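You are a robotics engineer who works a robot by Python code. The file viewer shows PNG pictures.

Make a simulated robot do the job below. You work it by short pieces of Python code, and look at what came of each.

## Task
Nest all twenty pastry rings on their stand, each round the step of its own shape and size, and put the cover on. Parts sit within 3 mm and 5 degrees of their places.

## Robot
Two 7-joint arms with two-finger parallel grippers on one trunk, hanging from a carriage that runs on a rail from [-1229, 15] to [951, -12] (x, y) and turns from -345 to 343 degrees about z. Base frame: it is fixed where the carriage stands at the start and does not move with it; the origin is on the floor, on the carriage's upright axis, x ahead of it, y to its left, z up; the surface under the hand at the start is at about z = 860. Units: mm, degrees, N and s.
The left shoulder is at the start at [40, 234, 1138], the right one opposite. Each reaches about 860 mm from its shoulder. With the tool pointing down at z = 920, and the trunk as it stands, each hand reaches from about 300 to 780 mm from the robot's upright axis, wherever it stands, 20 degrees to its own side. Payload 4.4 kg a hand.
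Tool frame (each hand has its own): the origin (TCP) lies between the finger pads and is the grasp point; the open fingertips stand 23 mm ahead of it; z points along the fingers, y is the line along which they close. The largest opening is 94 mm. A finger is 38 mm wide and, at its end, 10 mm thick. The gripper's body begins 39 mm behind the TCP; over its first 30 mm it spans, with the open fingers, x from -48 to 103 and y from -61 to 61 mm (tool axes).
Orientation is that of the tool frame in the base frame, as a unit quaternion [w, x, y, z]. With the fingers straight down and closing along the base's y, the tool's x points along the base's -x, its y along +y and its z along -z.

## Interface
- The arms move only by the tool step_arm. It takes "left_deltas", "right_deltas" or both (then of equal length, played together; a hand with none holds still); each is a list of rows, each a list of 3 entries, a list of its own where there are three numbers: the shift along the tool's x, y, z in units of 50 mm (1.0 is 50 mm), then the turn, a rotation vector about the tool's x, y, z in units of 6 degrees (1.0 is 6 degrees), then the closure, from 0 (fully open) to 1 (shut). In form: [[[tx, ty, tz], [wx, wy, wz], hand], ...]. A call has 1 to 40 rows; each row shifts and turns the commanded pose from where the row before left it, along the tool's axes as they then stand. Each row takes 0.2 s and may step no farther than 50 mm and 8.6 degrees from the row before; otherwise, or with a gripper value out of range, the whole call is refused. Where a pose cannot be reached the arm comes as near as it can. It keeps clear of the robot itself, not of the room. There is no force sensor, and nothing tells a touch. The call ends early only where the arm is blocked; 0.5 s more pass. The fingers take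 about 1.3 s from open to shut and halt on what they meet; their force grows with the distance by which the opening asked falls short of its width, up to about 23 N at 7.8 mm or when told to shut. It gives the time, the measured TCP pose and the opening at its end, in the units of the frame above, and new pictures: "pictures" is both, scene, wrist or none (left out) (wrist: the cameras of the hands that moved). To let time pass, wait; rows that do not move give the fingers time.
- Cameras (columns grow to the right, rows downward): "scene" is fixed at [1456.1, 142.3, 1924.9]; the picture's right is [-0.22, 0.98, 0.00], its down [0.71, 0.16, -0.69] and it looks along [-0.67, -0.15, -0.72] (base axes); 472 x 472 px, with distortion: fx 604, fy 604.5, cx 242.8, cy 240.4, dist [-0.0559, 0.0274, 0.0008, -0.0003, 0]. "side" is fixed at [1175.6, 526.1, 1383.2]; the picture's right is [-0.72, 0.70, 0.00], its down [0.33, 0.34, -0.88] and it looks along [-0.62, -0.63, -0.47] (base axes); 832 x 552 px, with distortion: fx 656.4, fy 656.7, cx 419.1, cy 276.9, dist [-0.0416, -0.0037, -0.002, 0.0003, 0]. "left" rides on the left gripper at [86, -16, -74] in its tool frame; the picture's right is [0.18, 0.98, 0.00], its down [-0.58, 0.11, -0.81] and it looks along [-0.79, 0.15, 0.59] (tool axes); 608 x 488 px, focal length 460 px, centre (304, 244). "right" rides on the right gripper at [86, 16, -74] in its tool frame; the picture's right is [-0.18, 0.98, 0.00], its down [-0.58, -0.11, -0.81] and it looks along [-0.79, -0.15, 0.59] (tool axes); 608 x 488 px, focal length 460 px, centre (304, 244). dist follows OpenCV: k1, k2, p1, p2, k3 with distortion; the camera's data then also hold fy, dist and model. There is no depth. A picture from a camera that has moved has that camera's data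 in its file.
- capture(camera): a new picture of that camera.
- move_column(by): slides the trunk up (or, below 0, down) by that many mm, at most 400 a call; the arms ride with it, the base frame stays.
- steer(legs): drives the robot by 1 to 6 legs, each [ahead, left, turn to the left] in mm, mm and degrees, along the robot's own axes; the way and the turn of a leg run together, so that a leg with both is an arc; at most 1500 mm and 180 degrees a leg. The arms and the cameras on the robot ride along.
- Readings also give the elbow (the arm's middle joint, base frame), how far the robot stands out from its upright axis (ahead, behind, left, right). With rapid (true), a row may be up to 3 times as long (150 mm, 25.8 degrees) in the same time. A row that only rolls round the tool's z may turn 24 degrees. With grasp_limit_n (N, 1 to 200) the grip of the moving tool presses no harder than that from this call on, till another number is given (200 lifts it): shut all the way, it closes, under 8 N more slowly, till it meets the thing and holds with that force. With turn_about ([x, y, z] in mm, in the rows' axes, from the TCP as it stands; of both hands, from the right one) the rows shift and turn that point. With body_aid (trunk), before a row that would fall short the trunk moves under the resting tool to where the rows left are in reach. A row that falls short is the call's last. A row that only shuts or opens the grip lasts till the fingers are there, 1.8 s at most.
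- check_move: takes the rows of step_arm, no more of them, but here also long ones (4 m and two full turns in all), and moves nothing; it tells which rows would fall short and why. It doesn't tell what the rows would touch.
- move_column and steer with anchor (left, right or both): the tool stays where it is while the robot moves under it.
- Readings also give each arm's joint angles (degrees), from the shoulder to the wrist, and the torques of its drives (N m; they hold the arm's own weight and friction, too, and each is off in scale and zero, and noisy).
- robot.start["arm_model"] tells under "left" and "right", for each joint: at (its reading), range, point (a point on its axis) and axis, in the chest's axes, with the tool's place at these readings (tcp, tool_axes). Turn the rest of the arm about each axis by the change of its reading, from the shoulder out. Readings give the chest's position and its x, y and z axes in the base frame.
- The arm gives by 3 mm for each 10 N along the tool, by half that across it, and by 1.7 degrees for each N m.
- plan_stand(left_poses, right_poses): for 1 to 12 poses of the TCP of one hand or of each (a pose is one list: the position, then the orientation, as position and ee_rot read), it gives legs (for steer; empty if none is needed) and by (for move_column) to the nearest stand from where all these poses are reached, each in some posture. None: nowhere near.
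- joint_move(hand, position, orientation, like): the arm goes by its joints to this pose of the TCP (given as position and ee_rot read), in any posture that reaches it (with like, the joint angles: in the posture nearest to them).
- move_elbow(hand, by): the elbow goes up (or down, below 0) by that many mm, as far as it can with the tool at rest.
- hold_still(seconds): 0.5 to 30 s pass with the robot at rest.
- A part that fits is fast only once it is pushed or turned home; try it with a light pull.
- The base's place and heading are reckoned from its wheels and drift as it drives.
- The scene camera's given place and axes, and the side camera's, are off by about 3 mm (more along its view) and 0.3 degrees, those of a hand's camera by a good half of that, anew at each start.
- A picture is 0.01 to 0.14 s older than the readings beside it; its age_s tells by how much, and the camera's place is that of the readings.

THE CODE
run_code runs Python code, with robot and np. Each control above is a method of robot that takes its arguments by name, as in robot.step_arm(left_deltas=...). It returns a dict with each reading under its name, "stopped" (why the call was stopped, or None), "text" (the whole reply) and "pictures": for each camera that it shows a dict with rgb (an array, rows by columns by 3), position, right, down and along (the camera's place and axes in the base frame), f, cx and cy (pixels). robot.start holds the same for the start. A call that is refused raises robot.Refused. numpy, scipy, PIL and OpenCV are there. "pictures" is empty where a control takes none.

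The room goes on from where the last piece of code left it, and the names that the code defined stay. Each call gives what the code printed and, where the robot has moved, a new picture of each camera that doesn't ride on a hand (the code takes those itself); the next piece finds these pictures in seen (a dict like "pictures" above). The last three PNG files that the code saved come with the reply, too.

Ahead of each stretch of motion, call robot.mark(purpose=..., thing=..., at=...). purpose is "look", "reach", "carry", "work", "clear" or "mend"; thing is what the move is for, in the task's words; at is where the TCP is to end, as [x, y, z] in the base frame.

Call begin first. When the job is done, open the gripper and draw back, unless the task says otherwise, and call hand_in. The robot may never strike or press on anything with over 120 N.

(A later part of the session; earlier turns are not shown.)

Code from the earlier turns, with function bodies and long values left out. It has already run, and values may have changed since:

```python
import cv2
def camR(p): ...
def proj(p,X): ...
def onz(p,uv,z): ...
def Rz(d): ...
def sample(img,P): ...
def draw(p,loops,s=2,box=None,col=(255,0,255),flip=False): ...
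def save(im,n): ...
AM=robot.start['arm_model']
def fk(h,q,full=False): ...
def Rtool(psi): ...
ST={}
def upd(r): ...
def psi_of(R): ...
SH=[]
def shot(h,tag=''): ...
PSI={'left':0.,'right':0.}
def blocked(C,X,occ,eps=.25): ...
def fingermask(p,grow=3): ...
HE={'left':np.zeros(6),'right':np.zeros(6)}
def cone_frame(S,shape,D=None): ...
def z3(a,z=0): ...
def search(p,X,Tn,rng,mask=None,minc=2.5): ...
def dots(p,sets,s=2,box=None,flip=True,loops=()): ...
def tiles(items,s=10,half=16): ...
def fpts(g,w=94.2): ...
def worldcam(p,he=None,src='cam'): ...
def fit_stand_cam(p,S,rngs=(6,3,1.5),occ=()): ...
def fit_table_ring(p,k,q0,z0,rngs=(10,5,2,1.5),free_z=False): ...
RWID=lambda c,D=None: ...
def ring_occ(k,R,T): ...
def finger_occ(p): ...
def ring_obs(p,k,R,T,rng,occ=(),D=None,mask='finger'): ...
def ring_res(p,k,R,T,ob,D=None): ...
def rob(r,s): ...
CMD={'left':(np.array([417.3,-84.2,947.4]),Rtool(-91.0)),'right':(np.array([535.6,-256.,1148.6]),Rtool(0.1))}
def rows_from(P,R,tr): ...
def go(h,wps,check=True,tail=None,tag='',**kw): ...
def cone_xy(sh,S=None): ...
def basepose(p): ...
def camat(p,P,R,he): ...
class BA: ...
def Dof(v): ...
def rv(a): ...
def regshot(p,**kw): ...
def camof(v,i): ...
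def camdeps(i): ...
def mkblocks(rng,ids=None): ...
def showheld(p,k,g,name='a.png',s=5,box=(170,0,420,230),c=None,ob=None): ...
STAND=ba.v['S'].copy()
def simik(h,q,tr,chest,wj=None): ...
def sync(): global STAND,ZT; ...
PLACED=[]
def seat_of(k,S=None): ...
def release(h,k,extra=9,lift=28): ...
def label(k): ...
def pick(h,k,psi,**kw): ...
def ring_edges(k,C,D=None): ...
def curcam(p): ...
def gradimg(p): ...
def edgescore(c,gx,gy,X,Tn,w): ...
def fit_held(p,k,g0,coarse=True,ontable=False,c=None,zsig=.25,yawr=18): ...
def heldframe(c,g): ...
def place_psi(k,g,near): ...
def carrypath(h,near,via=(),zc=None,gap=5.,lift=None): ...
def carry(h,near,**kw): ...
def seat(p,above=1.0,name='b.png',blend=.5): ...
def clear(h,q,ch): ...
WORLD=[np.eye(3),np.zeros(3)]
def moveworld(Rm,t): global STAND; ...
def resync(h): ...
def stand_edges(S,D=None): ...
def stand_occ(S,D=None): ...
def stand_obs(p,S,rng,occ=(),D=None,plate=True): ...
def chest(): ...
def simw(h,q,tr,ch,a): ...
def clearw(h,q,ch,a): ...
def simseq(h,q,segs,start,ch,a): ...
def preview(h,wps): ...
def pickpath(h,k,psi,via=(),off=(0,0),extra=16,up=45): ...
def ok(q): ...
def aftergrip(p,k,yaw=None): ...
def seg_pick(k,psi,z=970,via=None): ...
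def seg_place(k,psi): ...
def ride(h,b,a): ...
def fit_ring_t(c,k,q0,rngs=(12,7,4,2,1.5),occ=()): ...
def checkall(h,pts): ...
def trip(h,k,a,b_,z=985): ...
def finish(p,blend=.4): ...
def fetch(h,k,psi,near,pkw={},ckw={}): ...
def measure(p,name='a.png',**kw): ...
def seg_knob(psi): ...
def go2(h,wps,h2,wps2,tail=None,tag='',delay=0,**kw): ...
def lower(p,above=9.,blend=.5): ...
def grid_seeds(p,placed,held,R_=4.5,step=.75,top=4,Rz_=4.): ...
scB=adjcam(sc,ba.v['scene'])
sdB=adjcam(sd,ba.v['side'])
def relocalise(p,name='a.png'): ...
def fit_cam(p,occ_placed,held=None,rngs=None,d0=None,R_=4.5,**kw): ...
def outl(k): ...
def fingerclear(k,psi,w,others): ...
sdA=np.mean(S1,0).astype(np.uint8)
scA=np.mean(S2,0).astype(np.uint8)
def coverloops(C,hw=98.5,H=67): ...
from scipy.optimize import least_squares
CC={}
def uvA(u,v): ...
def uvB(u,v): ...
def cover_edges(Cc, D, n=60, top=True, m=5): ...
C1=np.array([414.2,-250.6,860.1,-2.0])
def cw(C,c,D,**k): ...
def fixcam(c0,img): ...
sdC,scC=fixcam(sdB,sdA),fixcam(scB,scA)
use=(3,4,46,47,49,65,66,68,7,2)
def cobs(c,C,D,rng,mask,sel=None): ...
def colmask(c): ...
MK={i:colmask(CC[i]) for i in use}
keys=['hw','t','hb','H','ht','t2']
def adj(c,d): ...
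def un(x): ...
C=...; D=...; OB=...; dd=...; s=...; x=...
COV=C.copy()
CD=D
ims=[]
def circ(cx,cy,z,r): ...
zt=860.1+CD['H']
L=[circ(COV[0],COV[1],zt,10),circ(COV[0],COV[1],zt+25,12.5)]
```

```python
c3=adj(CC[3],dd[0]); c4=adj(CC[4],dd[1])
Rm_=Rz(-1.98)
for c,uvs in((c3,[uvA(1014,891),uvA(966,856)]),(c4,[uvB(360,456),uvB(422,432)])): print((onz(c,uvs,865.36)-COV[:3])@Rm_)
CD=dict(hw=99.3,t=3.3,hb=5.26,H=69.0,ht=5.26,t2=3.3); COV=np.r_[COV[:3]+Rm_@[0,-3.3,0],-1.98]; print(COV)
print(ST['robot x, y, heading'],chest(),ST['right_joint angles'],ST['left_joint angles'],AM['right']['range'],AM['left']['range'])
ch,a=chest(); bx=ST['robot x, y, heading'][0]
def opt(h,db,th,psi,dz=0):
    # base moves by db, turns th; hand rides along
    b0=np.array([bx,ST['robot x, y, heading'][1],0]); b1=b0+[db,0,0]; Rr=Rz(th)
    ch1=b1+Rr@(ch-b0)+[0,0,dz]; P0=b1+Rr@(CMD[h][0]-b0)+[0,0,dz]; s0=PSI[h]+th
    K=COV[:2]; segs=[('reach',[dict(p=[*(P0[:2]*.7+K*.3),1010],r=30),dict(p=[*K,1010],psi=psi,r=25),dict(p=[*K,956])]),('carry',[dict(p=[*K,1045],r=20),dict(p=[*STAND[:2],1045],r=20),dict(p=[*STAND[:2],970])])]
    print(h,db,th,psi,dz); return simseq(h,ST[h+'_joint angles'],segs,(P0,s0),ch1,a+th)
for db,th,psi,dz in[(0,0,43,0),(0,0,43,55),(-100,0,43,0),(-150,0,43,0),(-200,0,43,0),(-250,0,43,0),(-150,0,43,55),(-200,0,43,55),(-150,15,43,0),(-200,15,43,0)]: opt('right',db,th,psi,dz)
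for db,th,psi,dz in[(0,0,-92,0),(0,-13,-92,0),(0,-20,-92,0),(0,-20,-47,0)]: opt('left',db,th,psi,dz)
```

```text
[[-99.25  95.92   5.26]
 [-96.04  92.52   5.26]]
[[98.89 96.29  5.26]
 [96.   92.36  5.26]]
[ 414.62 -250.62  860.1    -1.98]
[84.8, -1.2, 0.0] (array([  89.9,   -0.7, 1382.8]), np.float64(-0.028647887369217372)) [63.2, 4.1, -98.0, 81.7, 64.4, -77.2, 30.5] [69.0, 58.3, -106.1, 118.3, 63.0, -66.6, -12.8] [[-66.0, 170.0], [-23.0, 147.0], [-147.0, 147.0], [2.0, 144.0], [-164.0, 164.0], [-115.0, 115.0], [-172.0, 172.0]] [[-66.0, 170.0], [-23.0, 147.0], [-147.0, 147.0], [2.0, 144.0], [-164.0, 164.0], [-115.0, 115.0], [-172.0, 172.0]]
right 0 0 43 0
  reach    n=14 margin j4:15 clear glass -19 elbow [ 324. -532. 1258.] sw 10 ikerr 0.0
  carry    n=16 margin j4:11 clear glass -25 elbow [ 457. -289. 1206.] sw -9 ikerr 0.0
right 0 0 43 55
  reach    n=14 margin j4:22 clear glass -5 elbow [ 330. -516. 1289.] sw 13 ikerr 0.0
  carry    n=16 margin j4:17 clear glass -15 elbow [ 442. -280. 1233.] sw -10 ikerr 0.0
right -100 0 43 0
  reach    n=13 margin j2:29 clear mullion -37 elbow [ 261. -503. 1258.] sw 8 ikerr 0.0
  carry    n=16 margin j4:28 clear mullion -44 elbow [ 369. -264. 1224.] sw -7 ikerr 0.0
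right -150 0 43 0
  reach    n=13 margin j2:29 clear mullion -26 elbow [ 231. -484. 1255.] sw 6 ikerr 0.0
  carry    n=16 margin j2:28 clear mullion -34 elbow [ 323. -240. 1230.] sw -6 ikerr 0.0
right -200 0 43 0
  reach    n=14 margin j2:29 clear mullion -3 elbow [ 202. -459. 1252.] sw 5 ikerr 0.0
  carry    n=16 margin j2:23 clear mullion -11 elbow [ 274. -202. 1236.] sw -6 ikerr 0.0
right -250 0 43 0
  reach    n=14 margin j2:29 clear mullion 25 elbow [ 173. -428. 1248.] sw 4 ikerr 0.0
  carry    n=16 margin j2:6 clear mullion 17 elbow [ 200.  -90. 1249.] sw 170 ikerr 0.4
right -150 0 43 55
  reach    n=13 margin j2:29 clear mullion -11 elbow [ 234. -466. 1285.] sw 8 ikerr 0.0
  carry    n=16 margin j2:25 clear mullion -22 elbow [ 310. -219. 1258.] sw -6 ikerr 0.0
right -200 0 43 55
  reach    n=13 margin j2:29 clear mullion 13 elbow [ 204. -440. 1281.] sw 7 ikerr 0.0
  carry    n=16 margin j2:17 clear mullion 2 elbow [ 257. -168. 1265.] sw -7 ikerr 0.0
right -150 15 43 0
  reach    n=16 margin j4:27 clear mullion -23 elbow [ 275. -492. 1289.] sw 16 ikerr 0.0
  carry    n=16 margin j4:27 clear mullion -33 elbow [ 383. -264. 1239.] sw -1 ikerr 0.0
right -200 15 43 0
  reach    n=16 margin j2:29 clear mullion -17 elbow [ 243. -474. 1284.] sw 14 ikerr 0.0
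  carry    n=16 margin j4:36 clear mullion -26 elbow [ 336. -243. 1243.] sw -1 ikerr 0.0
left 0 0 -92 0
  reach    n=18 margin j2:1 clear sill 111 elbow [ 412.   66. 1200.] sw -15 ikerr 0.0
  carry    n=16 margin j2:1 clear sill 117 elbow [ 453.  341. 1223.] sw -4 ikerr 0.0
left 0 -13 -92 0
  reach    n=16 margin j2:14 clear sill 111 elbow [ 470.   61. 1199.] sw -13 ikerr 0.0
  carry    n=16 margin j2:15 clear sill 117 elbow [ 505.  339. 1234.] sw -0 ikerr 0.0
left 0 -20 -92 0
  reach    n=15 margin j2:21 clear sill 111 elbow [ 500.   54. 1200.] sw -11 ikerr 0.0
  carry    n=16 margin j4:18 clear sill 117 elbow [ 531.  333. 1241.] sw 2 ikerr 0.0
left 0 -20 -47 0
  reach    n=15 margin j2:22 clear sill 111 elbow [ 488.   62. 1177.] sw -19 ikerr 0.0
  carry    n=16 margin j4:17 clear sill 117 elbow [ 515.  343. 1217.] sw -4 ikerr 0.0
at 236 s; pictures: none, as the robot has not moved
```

```python
CD=dict(hw=99.15,t=3.2,hb=5.26,H=69.0,ht=5.26,t2=3.2); COV=np.array([414.62,-250.45,860.1,-1.98])
for i in (0,1,20,21,22,23,33,34,62,63,89,91): print(i,SH[i]['hand'],SH[i]['P'],round(psi_of(SH[i]['R']),1),SH[i]['R'][:,2])
print(robot.start['text'][:2500])
print(fk('right',ST['right_joint angles'],True)[2]+ch); print(fk('left',ST['left_joint angles'],True)[2]+ch)
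```

```text
0 left [ 552.5  188.3 1138.4] -0.0 [ 0.  0. -1.]
1 right [ 535.4 -256.1 1149.1] 0.2 [-0. -0. -1.]
20 left [ 421.5 -108.8  967.3] 61.1 [-0.01 -0.   -1.  ]
21 right [ 537.3 -253.9 1149.6] 0.3 [ 0.  0. -1.]
22 left [ 421.8 -108.8  967.6] 61.1 [-0.01 -0.   -1.  ]
23 right [ 537.4 -254.1 1149.7] 0.3 [ 0.  0. -1.]
33 left [801.1  98.8 971.9] 11.9 [-0. -0. -1.]
34 right [ 868.1 -128.  1149.8] 13.3 [ 0.  0. -1.]
62 left [393.5 285.8 984.9] -35.4 [-0.01 -0.   -1.  ]
63 right [ 714.2 -196.4  950.5] 94.8 [-0.  0. -1.]
89 right [ 714.6 -196.5  950.9] 94.8 [ 0.  0. -1.]
91 left [469.2 274.9 990.6] -80.0 [-0.01 -0.01 -1.  ]
time: 0.0
left_position: [552.5, 188.3, 1138.4]
left_ee_rot: [0.0, 0.0, 1.0, 0.001]
left_gripper_width: 94.3
left_joint angles: [91.8, 33.7, -65.9, 90.1, 91.7, -115.2, 57.0]
left_joint torques: [22.29, -0.15, 7.57, -1.05, -0.11, -0.32, -0.18]
left_elbow: [366.9, 422.6, 1158.0]
right_position: [535.4, -256.1, 1149.1]
right_ee_rot: [-0.001, -0.002, 1.0, 0.0]
right_gripper_width: 94.0
right_joint angles: [94.0, 43.0, -67.3, 93.7, 95.0, -115.2, 52.2]
right_joint torques: [14.68, 1.55, 7.86, -0.11, 0.13, -0.05, 0.04]
right_elbow: [330.9, -471.5, 1172.3]
trunk travel left (down, up): [-275.0, 495.0]
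robot x, y, heading: [-3.8, -0.7, 0.2]
stands out: [607.0, 94.0, 500.0, 550.0]
chest position: [-0.1, 0.6, 1137.4]
chest axes: [[1.0, 0.0, 0.0], [0.0, 1.0, 0.0], [0.0, 0.0, 1.0]]
[[ 129.9  -162.1  1382.8 ]
 [ 129.9  -235.   1382.8 ]
 [ 229.96 -243.05 1332.32]
 [ 463.39 -230.97 1209.56]
 [ 504.39 -136.91 1173.46]
 [ 532.94   77.09 1124.89]
 [ 532.88   77.24 1069.89]]
[[ 129.9   160.7  1382.8 ]
 [ 129.9   233.7  1382.8 ]
 [ 185.03  329.3  1361.64]
 [ 334.4   536.48 1294.99]
 [ 394.41  464.16 1240.35]
 [ 472.24  276.51 1152.56]
 [ 471.66  276.2  1097.57]]
at 236 s; pictures: none, as the robot has not moved
```

```python
def opt2(h,dz,psi,zl=1043,db=0):
    ch1=ch+[db,0,dz]; P0=CMD[h][0]; K=COV[:2]
    segs=[('anchor',[dict(p=P0)]),('reach',[dict(p=[P0[0]-10,P0[1]-30,1000],r=30),dict(p=[*K,1005],psi=psi,r=25),dict(p=[*K,956])]),('lift',[dict(p=[*K,zl])]),('carry',[dict(p=[*STAND[:2],zl],r=20),dict(p=[*STAND[:2],968])])]
    print(h,dz,psi,db); o=simseq(h,ST[h+'_joint angles'],segs,(P0+[db,0,dz],PSI[h]),ch1,a); print('   q',o[0].round())
for dz in (120,160,190,220): opt2('right',dz,43)
opt2('right',190,88); opt2('right',190,-2)
pl_=shot('left','parkview'); save(pl_['rgb'][::-1,::-1].repeat(2,0).repeat(2,1).copy(),'a.png')
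save(SH[110]['rgb'][::-1,::-1].repeat(2,0).repeat(2,1).copy(),'b.png')
```

```text
right 120 43 0
  anchor   n= 6 margin j2:22 clear sill 239 elbow [ 426. -195. 1275.] sw -11 ikerr 0.0
  reach    n=13 margin j2:23 clear glass 16 elbow [ 335. -493. 1322.] sw 16 ikerr 0.0
  lift     n= 5 margin j4:25 clear glass -2 elbow [ 331. -522. 1367.] sw 13 ikerr 0.0
  carry    n=12 margin j4:26 clear glass 5 elbow [ 422. -262. 1268.] sw -11 ikerr 0.0
   q [  52.    9. -103.   80.   54.  -68.   40.]
right 160 43 0
  anchor   n= 7 margin j2:18 clear mullion 246 elbow [ 408. -173. 1298.] sw -12 ikerr 0.0
  reach    n=13 margin j2:20 clear glass 31 elbow [ 336. -476. 1341.] sw 17 ikerr 0.0
  lift     n= 5 margin j4:31 clear glass 10 elbow [ 334. -510. 1387.] sw 14 ikerr 0.0
  carry    n=12 margin j2:29 clear glass 17 elbow [ 408. -247. 1290.] sw -12 ikerr 0.0
   q [  49.    6. -104.   72.   53.  -64.   37.]
right 190 43 0
  anchor   n= 7 margin j2:14 clear mullion 246 elbow [ 391. -150. 1316.] sw -13 ikerr 0.0
  reach    n=13 margin j2:17 clear glass 43 elbow [ 336. -462. 1355.] sw 18 ikerr 0.0
  lift     n= 5 margin j4:36 clear glass 21 elbow [ 335. -499. 1402.] sw 15 ikerr 0.0
  carry    n=12 margin j2:27 clear glass 27 elbow [ 396. -232. 1308.] sw -12 ikerr 0.0
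   q [  46.    4. -104.   65.   52.  -60.   34.]
right 220 43 0
  anchor   n= 8 margin j2:8 clear mullion 246 elbow [ 365. -109. 1338.] sw -15 ikerr 0.0
  reach    n=13 margin j2:12 clear mullion 52 elbow [ 336. -445. 1369.] sw 19 ikerr 0.0
  lift     n= 5 margin j3:36 clear glass 33 elbow [ 337. -487. 1416.] sw 16 ikerr 0.0
  carry    n=12 margin j2:24 clear glass 39 elbow [ 384. -214. 1326.] sw -13 ikerr 0.0
   q [  44.    1. -105.   57.   53.  -56.   30.]
right 190 88 0
  anchor   n= 7 margin j2:14 clear mullion 246 elbow [ 391. -150. 1316.] sw -13 ikerr 0.0
  reach    n=13 margin j2:17 clear glass 55 elbow [ 364. -450. 1372.] sw 27 ikerr 0.0
  lift     n= 5 margin j3:25 clear glass 32 elbow [ 364. -488. 1424.] sw 23 ikerr 0.0
  carry    n=12 margin j2:26 clear glass 39 elbow [ 414. -223. 1327.] sw -2 ikerr 0.0
   q [  51.    3. -113.   65.   58.  -56.   -7.]
right 190 -2 0
  anchor   n= 7 margin j2:14 clear mullion 246 elbow [ 391. -150. 1316.] sw -13 ikerr 0.0
  reach    n=13 margin j2:17 clear mullion 17 elbow [ 308. -468. 1338.] sw 9 ikerr 0.0
  lift     n= 5 margin j4:36 clear mullion 4 elbow [ 308. -505. 1381.] sw 8 ikerr 0.0
  carry    n=12 margin j2:28 clear mullion 11 elbow [ 377. -237. 1290.] sw -22 ikerr 0.0
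   q [ 42.   5. -96.  65.  46. -64.  75.]
at 236 s; pictures: a.png, b.png
```

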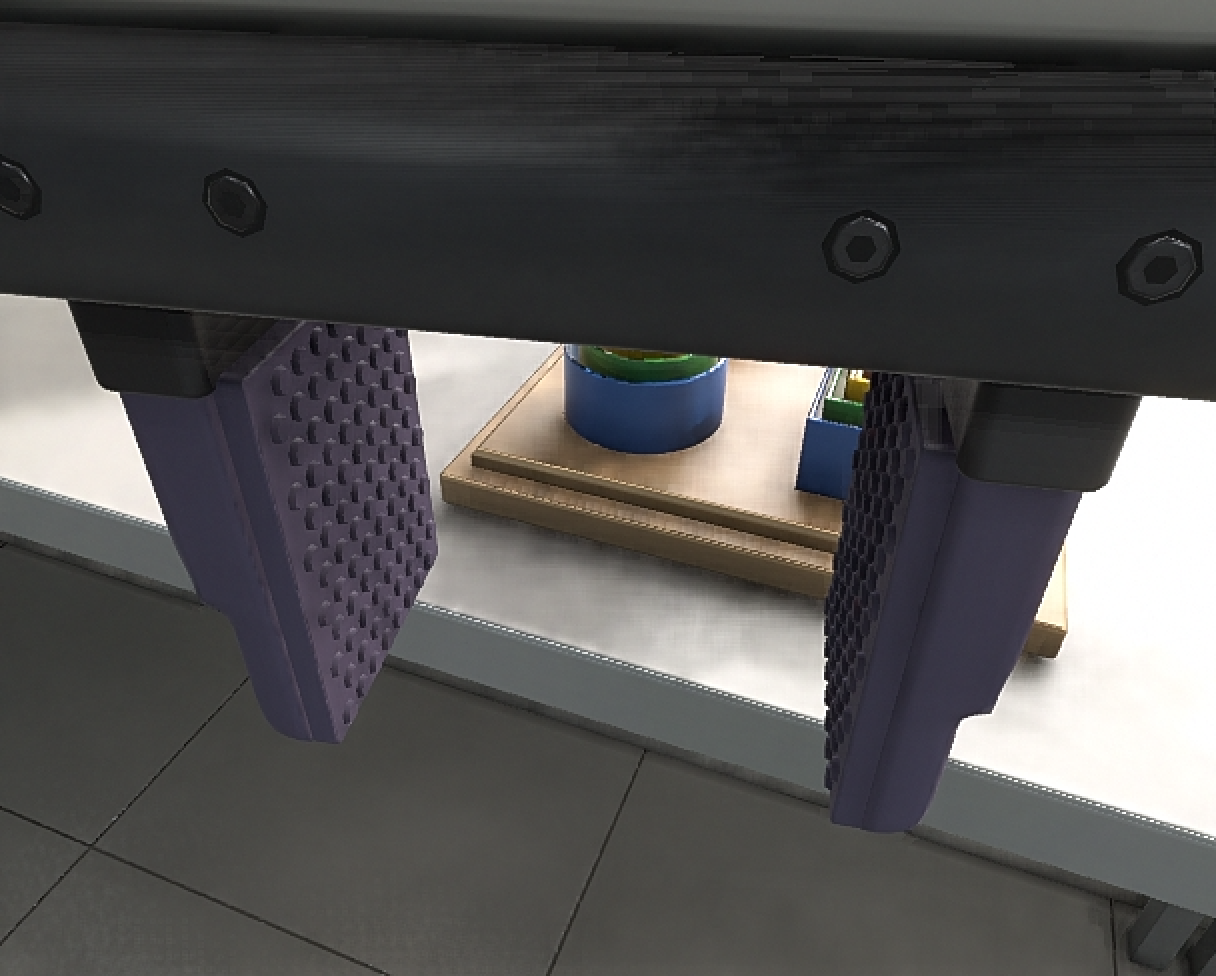

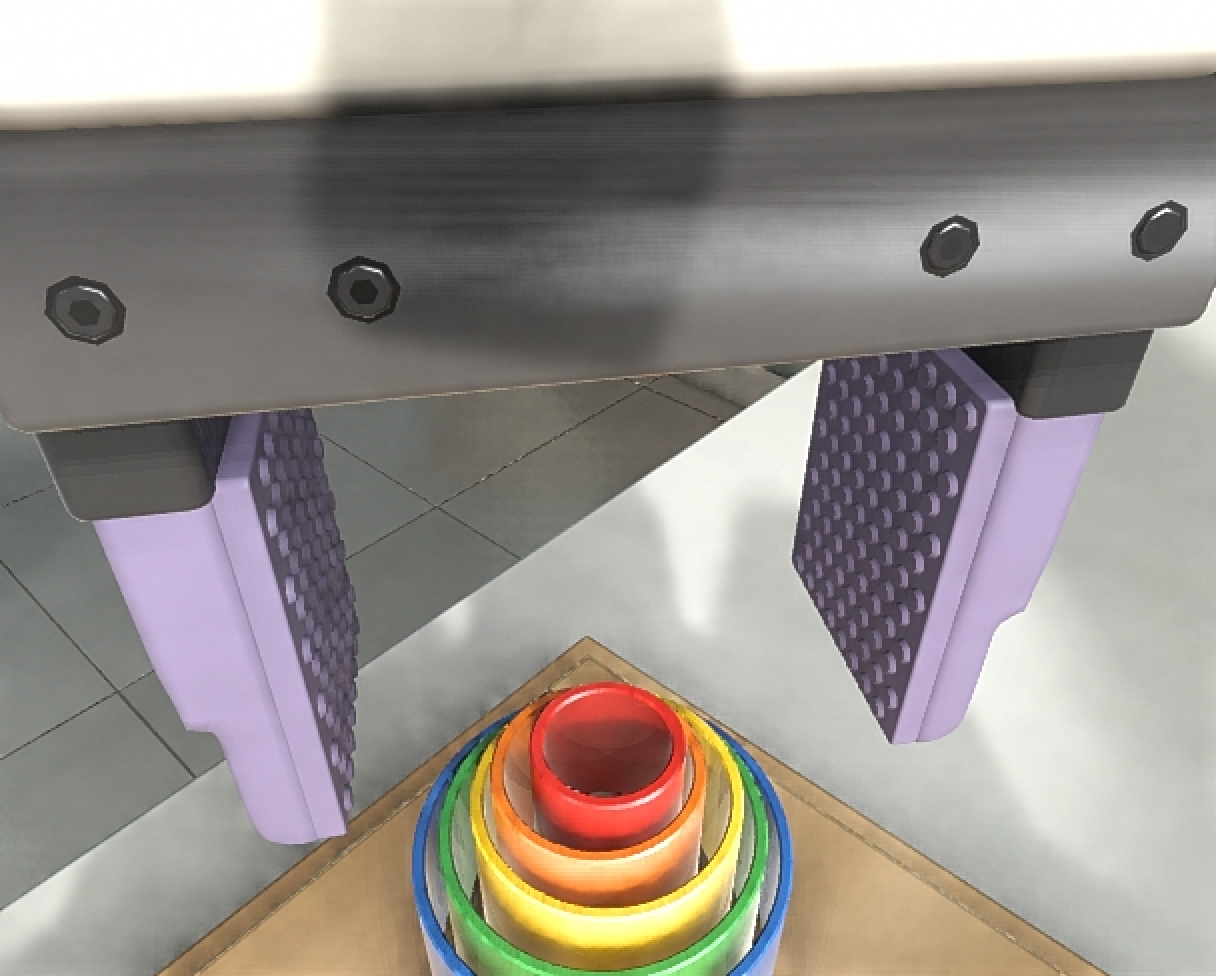

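```python
dz=190; P0=CMD['right'][0]; K=COV[:2]
for psi in (58,):
    checkall('right',[(P0-[0,0,dz],PSI['right']),([*K,1000-dz],psi),([*K,956-dz],psi),([K[0],K[1]+30,1043-dz],psi),([*STAND[:2],1043-dz],psi),([*STAND[:2],966-dz],psi)])
checkall('left',[(CMD['left'][0]-[0,0,dz],PSI['left'])])
ims=[]
for psi in (43,58,88):
    c=camat(SH[50],np.r_[STAND[:2],956+14.7+12],Rtool(psi),HE['right']); Cc=np.r_[STAND[:2],874.8+12,STAND[3]]
    X,T,v,k,sd_=cw(Cc,c,CD); v=v&(((X-c['position'])@camR(c)[2])>20)
    Xs,_,_,_,ks=stand_edges(STAND); Xs=Xs[ks>=2]; Xs=Xs[((Xs-c['position'])@camR(c)[2])>20]
    Xr=np.concatenate([outl(k_)[::5] for k_ in PLACED]); Xr=Xr[((Xr-c['position'])@camR(c)[2])>20]
    cl=lambda u:u[np.abs(u).max(1)<2000]
    ims.append(dots(c,[(cl(proj(c,Xr)),(255,255,0)),(cl(proj(c,Xs)),(0,255,0)),(cl(proj(c,X[v&(k<4)])),(255,0,0)),(cl(proj(c,X[v&(k>=4)])),(0,255,255))],1.5,(0,0,608,345)))
save(np.vstack(ims),'a.png'); opt2('right',190,58)
```

```text
every row is in reach
every row is in reach
right 190 58 0
  anchor   n= 7 margin j2:14 clear mullion 246 elbow [ 391. -150. 1316.] sw -13 ikerr 0.0
  reach    n=13 margin j2:17 clear glass 47 elbow [ 345. -458. 1361.] sw 21 ikerr 0.0
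  lift     n= 5 margin j3:33 clear glass 24 elbow [ 345. -496. 1409.] sw 18 ikerr 0.0
  carry    n=12 margin j2:27 clear glass 31 elbow [ 402. -230. 1314.] sw -9 ikerr 0.0
   q [  48.    4. -107.   65.   54.  -59.   20.]
at 236 s; pictures: scene, side, a.png
```

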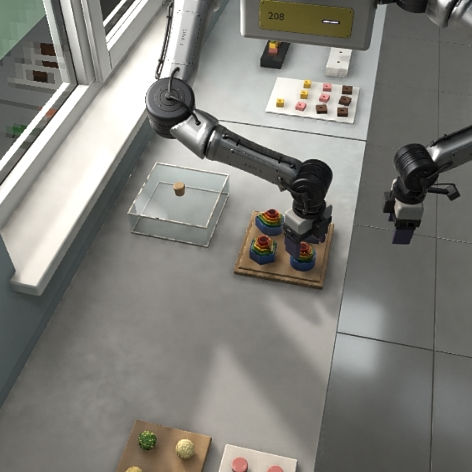

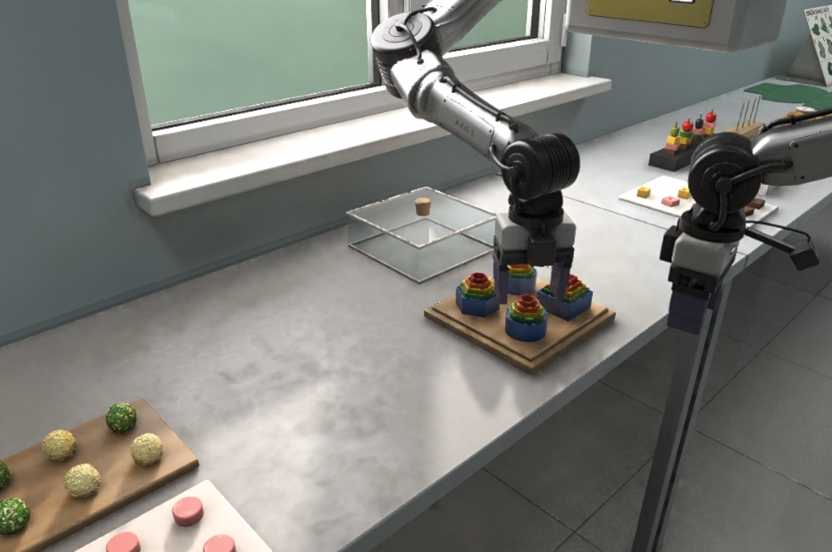

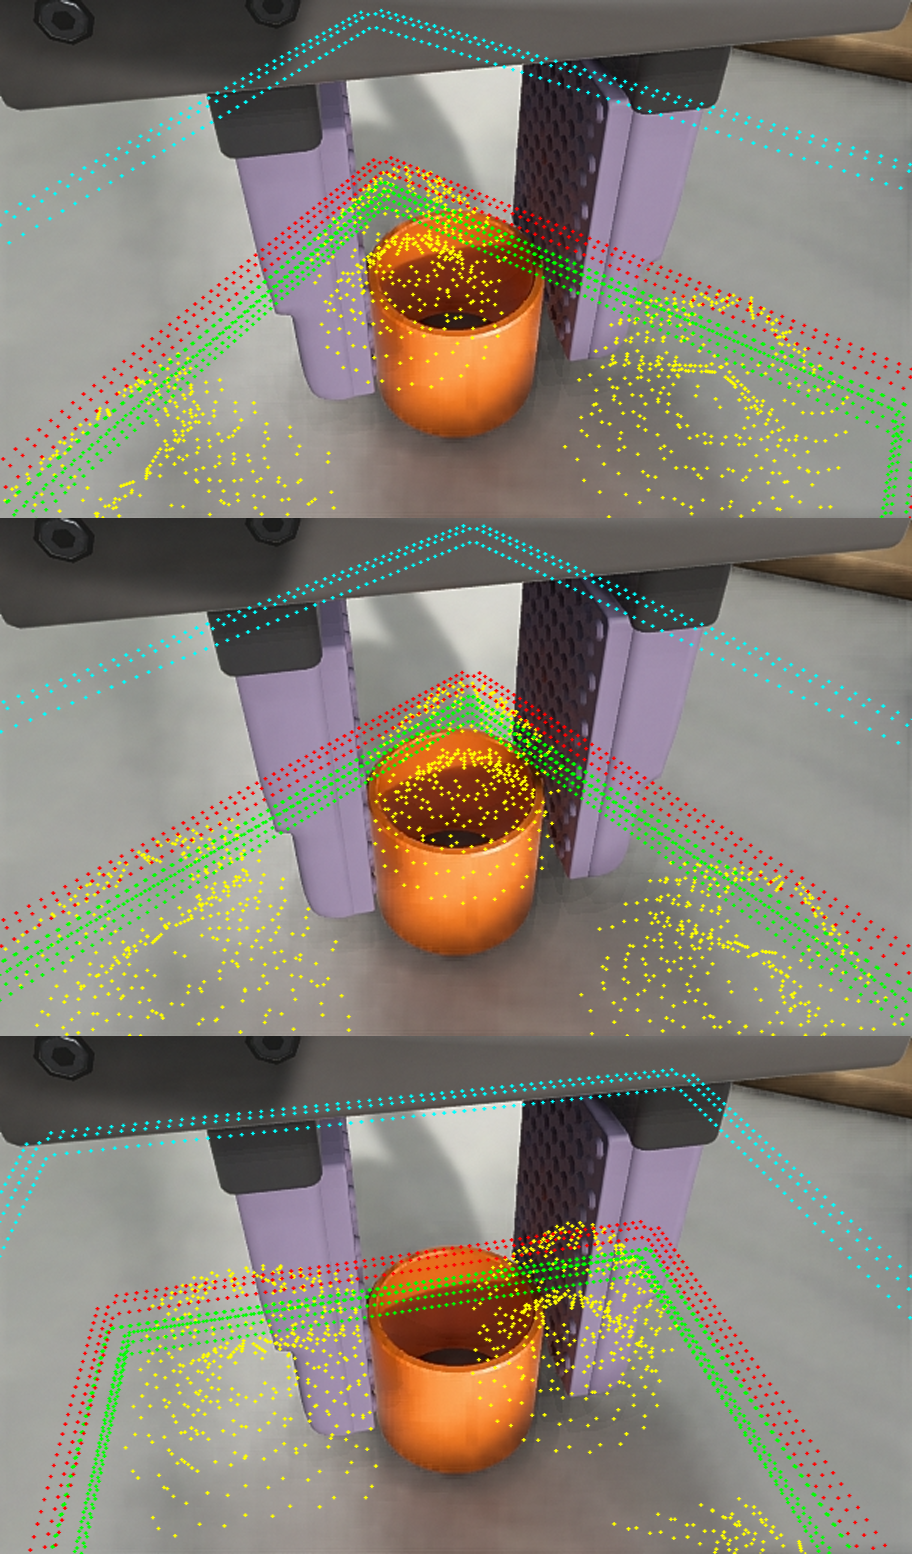

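```python
sill=[np.array([[830,-400,1030],[-430,-400,1030],[-430,-400,995],[830,-400,995.]])]
sl=[np.concatenate([np.linspace(L[i],L[(i+1)%4],15) for i in range(4)]) for L in sill]
save(draw(sdC,sl,2.5,(100,40,640,260)),'a.png'); save(draw(scC,sl,3,(0,0,240,320)),'b.png')
opt2('right',190,82)
```

```text
right 190 82 0
  anchor   n= 7 margin j2:14 clear mullion 246 elbow [ 391. -150. 1316.] sw -13 ikerr 0.0
  reach    n=13 margin j2:17 clear glass 53 elbow [ 360. -452. 1370.] sw 25 ikerr 0.0
  lift     n= 5 margin j3:27 clear glass 30 elbow [ 360. -490. 1421.] sw 22 ikerr 0.0
  carry    n=12 margin j2:26 clear glass 37 elbow [ 412. -225. 1325.] sw -4 ikerr 0.0
   q [  50.    3. -112.   65.   58.  -56.   -2.]
at 236 s; pictures: a.png, b.png
```

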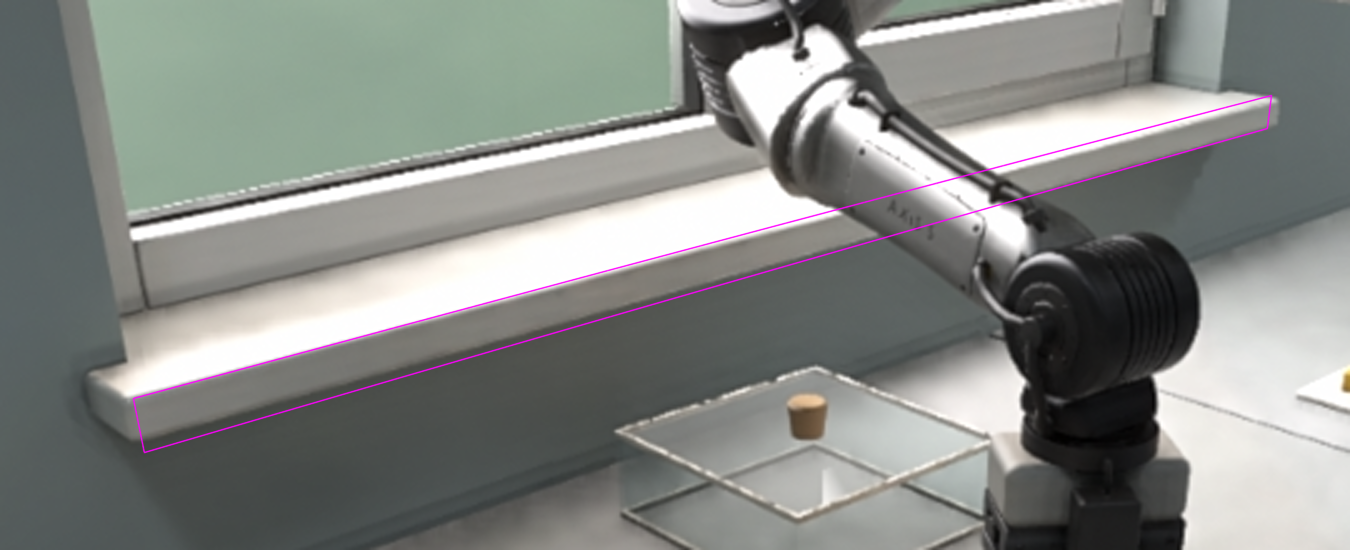

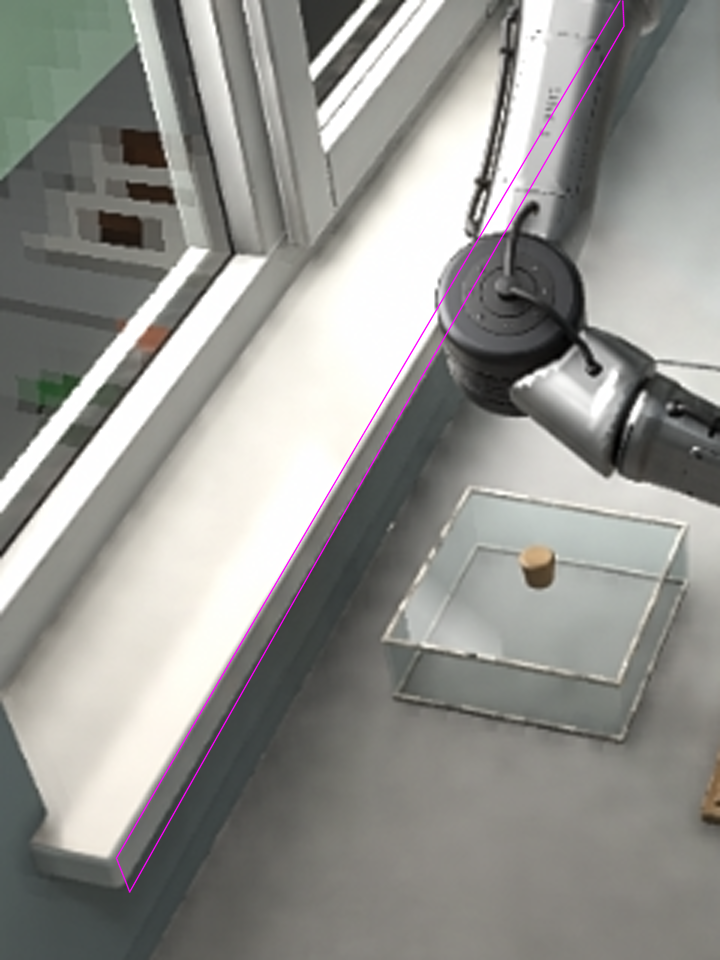

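```python
robot.mark(purpose='reach',thing='cover',at=[float(COV[0]),float(COV[1]),956.])
r=upd(robot.move_column(by=190,anchor='both')); print(r['text'])
pr_=resync('right'); pl_=resync('left')
c,tg,pm=fit_cam(pr_,PLACED,None,R_=6,sig=[4,4,2,.15,.15,.3]); c2,tg2,pm2=fit_cam(pl_,PLACED,None,R_=6,sig=[4,4,2,.15,.15,.3])
save(np.vstack([dots(c,[(tg,(255,0,0)),(pm,(0,0,255))],2,(0,0,608,345)),dots(c2,[(tg2,(255,0,0)),(pm2,(0,0,255))],2,(0,0,608,345))]),'a.png')
```

```text
time: 238.9
left_position: [469.6, 274.9, 990.1]
left_ee_rot: [-0.003, 0.643, 0.766, -0.005]
left_gripper_width: 58.4
left_joint angles: [52.6, 43.7, -110.7, 89.2, 55.1, -47.2, -15.4]
left_joint torques: [15.27, 5.58, 4.47, 1.78, -0.12, -0.37, -0.17]
left_elbow: [352.7, 468.7, 1388.6]
right_position: [531.5, 76.9, 964.4]
right_ee_rot: [0.001, -0.437, 0.9, 0.002]
right_gripper_width: 67.1
right_joint angles: [47.0, -9.0, -103.7, 40.9, 62.3, -56.2, 11.7]
right_joint torques: [13.05, -3.48, 3.39, 4.0, 0.03, -0.09, 0.0]
right_elbow: [388.9, -145.6, 1319.2]
trunk travel left (down, up): [-710.0, 60.0]
robot x, y, heading: [84.8, -1.2, 0.0]
stands out: [497.0, 94.0, 552.0, 300.0]
chest position: [89.0, -0.1, 1573.1]
chest axes: [[1.0, -0.0005, 0.0001], [0.0005, 1.0, 0.0001], [-0.0001, -0.0001, 1.0]]
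right sync [530.38  77.13 964.27] psi 51.81 tilt [-0.06  0.22] elb [388.9, -145.6, 1319.2]
left sync [470.42 275.49 989.91] psi -79.98 tilt [-0.63 -0.2 ] elb [352.7, 468.7, 1388.6]
cam fit d [-0.06 -0.81  0.15 -0.03 -0.03  0.12] sd [1.09 0.98 1.45] n 123 med 0.23 inl 0.78 | alts [(76, 4.1, [0.5, -0.3, -0.5]), (93, 4.09, [0.0, 0.0, 0.0]), (85, 4.06, [0.5, -0.4, -0.6]), (74, 4.06, [1.5, -0.3, -0.8])]
cam fit d [-0.44 -0.52  0.11  0.   -0.01 -0.04] sd [0.86 0.78 0.68] n 142 med 0.17 inl 0.80 | alts [(114, 4.35, [-0.0, -0.0, 0.0]), (114, 4.34, [-0.0, 0.0, 0.0]), (111, 4.31, [-0.0, -0.0, 0.0]), (114, 4.28, [0.0, 0.0, 0.0])]
at 239 s; pictures: scene, side, a.png
```

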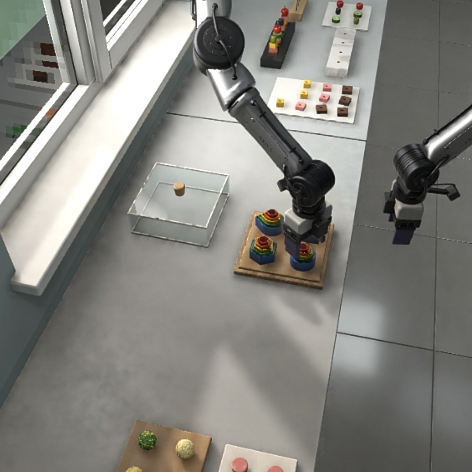

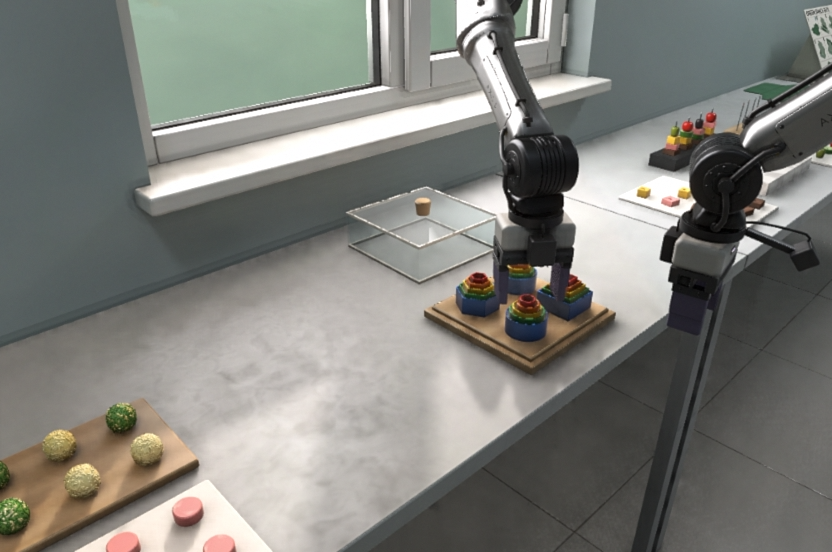

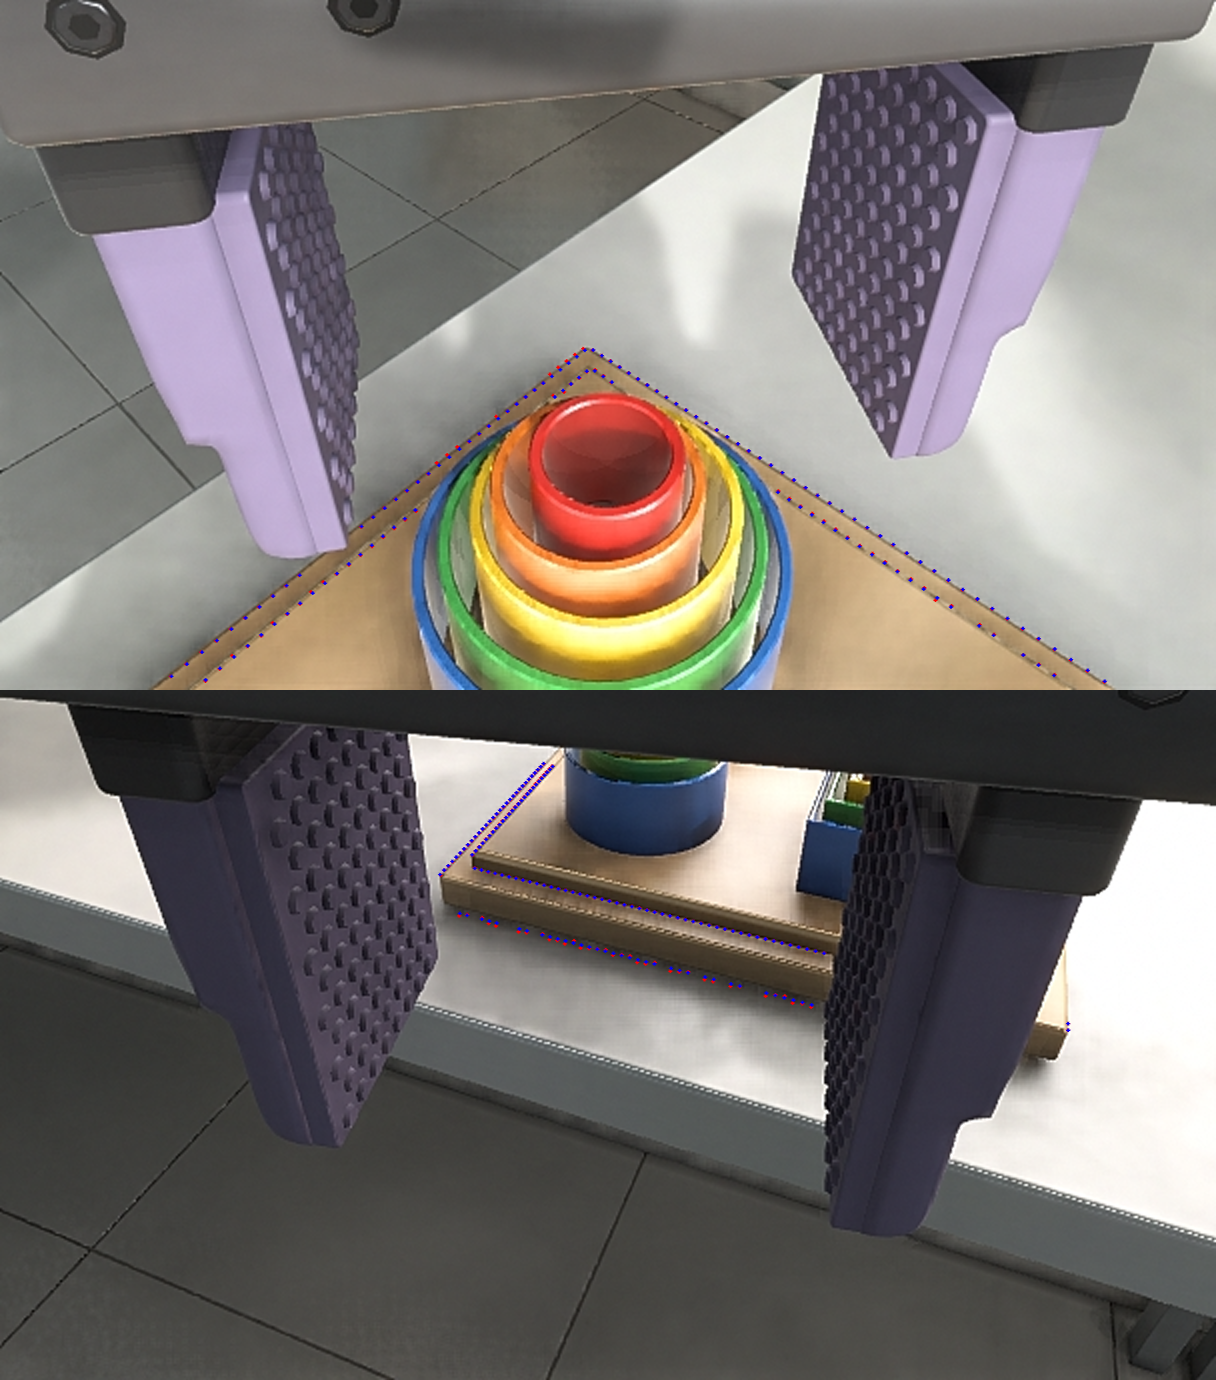

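```python
h='right'; P0=CMD[h][0]; K=COV[:2]
wps=[dict(p=[P0[0]-12,P0[1]-35,990],psi=55,r=25),dict(p=[K[0]+6,K[1]+18,1004],psi=81,w=54,r=14),dict(p=[*K,990],psi=82,w=54,v=16)]
preview(h,wps); robot.mark(purpose='reach',thing='cover',at=[float(K[0]),float(K[1]),956.])
pc=go(h,wps,tag='preCover')
c=curcam(pc); X,T,v,k,sd_=cw(COV,c,CD); v=v&(((X-c['position'])@camR(c)[2])>20); u=proj(c,X[v]); u=u[np.abs(u).max(1)<2000]
save(dots(c,[(u,(255,0,0))],2.5,(0,0,608,345),loops=[circ(*K,929,12),circ(*K,956,14.3)]),'a.png')
```

```text
preview  n=13 margin j2:17 clear glass 54 elbow [ 363. -466. 1392.] sw 25 ikerr 0.0
right 13 rows -> cmd [ 414.62 -250.45  990.     82.  ] read [ 1.88 -1.85 -2.8 ] cam [ 0.71 -0.69 -1.63] dpsi 0.33 tilt [-0.09  0.28] w 54.2 
    elb [359.6, -465.2, 1389.6] q [  55   42 -120   97   45  -46   -1] chest 1572.7 t 242.3
at 242 s; pictures: scene, side, a.png
```

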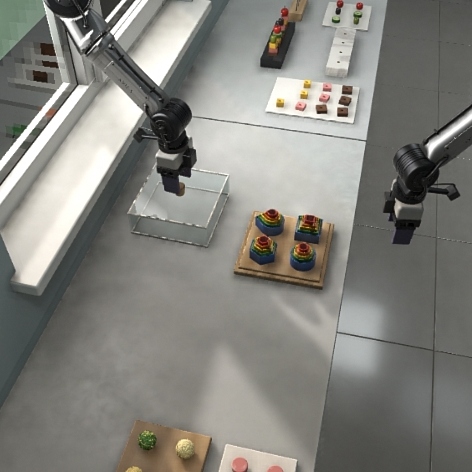

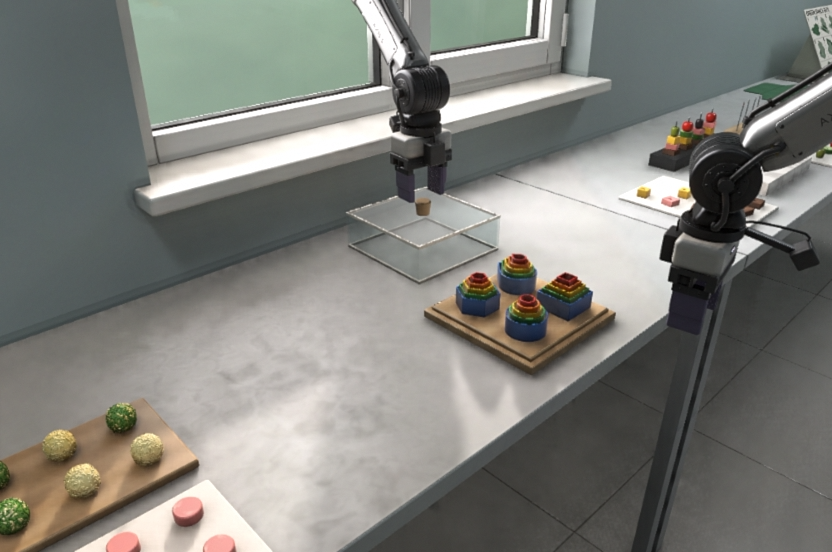

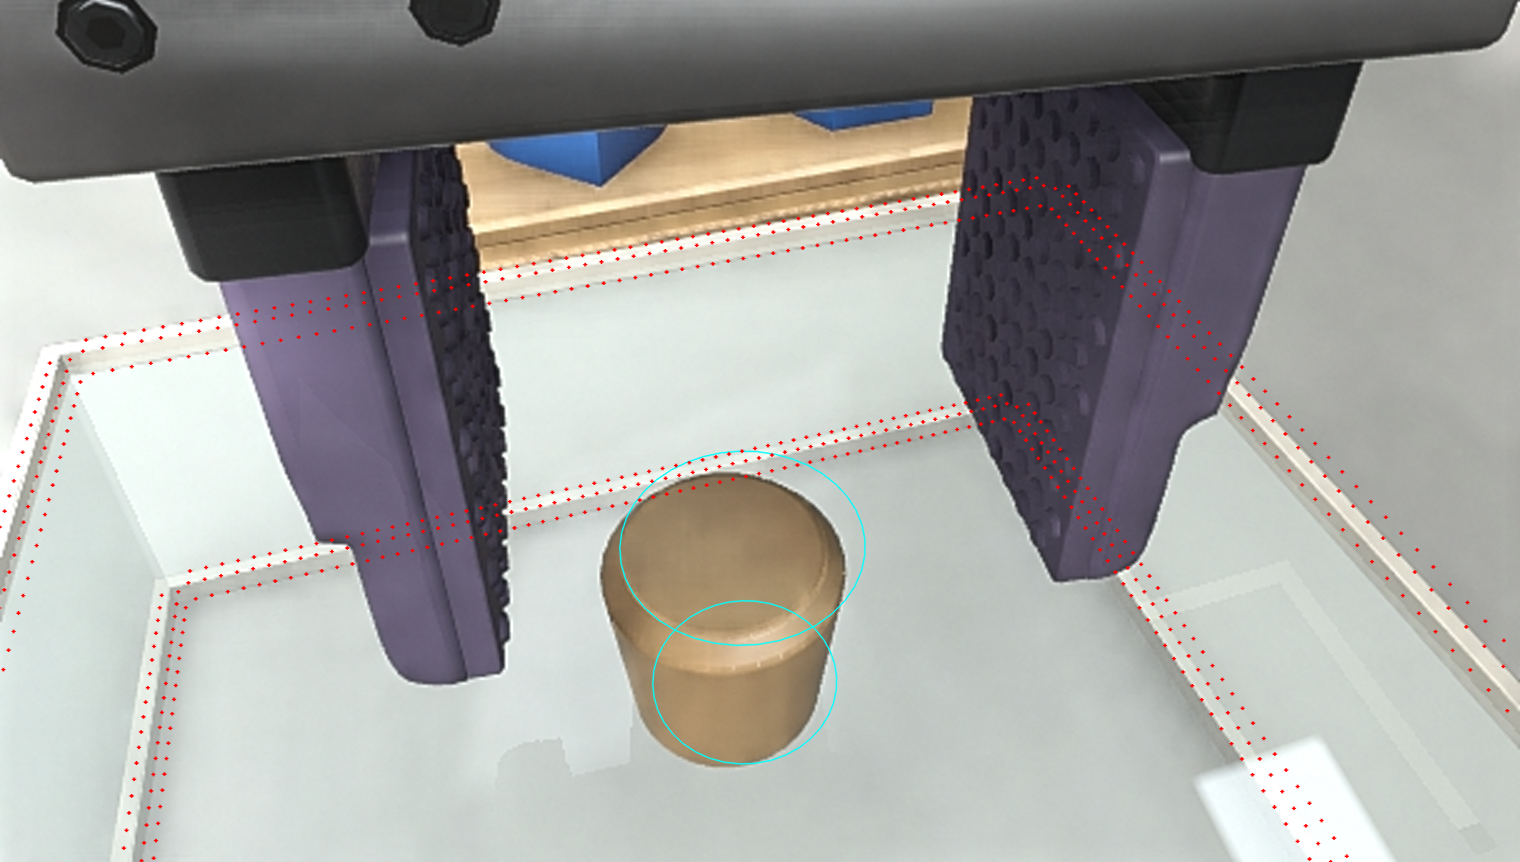

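```python
from scipy.ndimage import gaussian_filter, map_coordinates
def cframe(g):  # g: x,y,z,yaw,rx,ry (world)
    return rv([g[4],g[5],0])@Rz(g[3]),np.array(g[:3])
def cpts(c,g,D=None,n=90):
    R,T=cframe(g); E=cover_edges(R.T@(c['position']-T),D or CD,n=n,m=7); return E[0]@R.T+T,E[1]@R.T,E[2],E[3],E[4]
def fit_cover(c,g0,sig=(5,5,.7,1.5,.1,.1),R_=4,mask=None,D=None,kinds=None,occ=None,quiet=False):
    mask=colmask(c) if mask is None else mask; g0=np.array(g0,float); img=c['rgb'].astype(float)
    gx=np.stack([gaussian_filter(img[...,i],.8,order=(0,1)) for i in range(3)],-1); gy=np.stack([gaussian_filter(img[...,i],.8,order=(1,0)) for i in range(3)],-1)
    X,T,v,k,sd_=cpts(c,g0,D); v=v&(((X-c['position'])@camR(c)[2])>20)
    if kinds is not None: v&=np.isin(k,kinds)
    if occ is not None: v&=~blocked(c['position'],X,occ)
    uv=proj(c,X); H_,W_=mask.shape; v&=(uv[:,0]>5)&(uv[:,0]<W_-6)&(uv[:,1]>5)&(uv[:,1]<H_-6)
    v[v]&=cv2.dilate(mask,np.ones((7,7)))[uv[v,1].round().astype(int),uv[v,0].round().astype(int)]==0
    I=np.where(v)[0]; t=proj(c,X[I]+T[I]*.2)-uv[I]; t/=np.linalg.norm(t,axis=1)[:,None]; nn=np.c_[t[:,1],-t[:,0]]
    def score(g):
        u=proj(c,cpts(c,g,D)[0][I]); G=sample(gx.astype(np.float32),u[:,None])[:,0]*nn[:,:1]+sample(gy.astype(np.float32),u[:,None])[:,0]*nn[:,1:]
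        return np.sqrt(np.linalg.norm(G,axis=1)).mean()
    best=g0; 
    if R_>0:
        st=np.arange(-R_,R_+.01,.5); cand=[g0+[a_,b_,0,y_,0,0] for a_ in st for b_ in st for y_ in(-.6,0,.6)]; sc=[score(g) for g in cand]; best=cand[int(np.argmax(sc))]
    g=best.copy(); sg=np.array(sig,float)
    for rng in(1.5,1.2,1.):
        X,T,_,_,_=cpts(c,g,D); ok_,tg,n=search(c,X[I],T[I],rng,mask,minc=1.5); idx=I[ok_]; tg=tg[ok_]; n=n[ok_]
        f=lambda g:np.r_[rob(((proj(c,cpts(c,g,D)[0][idx])-tg)*n).sum(1),.5)*.6,(g-g0)/sg]
        s=least_squares(f,g); g=s.x
    pm=proj(c,cpts(c,g,D)[0][idx]); res=((pm-tg)*n).sum(1); sd=np.sqrt(np.diag(np.linalg.inv(s.jac.T@s.jac)))
    if not quiet: print('cover',g,'seed',best[:4],'sd',sd,'n',len(idx),'of',len(I),'med %.2f'%np.median(np.abs(res)),[(int(a_),int(b_),round(float(np.median(res[(k[idx]==a_)&(sd_[idx]==b_)])),2)) for a_ in range(8) for b_ in range(4) if((k[idx]==a_)&(sd_[idx]==b_)).sum()>4])
    return g,tg,pm
c=curcam(pc); g,tg,pm=fit_cover(c,np.r_[COV,0,0]); COVR=g
KP=[circ(g[0],g[1],g[2]+69,12),circ(g[0],g[1],g[2]+69+23,14.3),circ(g[0],g[1],g[2]+69+26,12)]
save(dots(c,[(tg,(255,0,0)),(pm,(0,0,255))],2.5,(0,0,608,345),loops=KP),'a.png'); print(c['TP'],CMD['right'][0])
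```

```text
cover [ 412.19 -250.3   859.5    -2.23   -0.05    0.  ] seed [ 411.62 -250.95  860.1    -2.58] sd [0.14 0.2  0.15 0.12 0.09 0.08] n 454 of 491 med 0.29 [(1, 0, -1.05), (1, 1, -0.21), (1, 2, -0.07), (2, 0, -0.76), (2, 1, -0.02), (2, 2, -0.58), (3, 0, -0.65), (3, 1, -0.16), (3, 2, -0.29), (5, 0, -0.08), (5, 1, 0.51), (5, 2, 1.03), (6, 0, -0.0), (6, 1, 0.18), (6, 2, -0.17), (7, 0, 0.37), (7, 1, 0.4), (7, 2, 0.72)]
[ 415.91 -251.72  987.78] [ 414.62 -250.45  990.  ]
at 242 s; pictures: a.png
```

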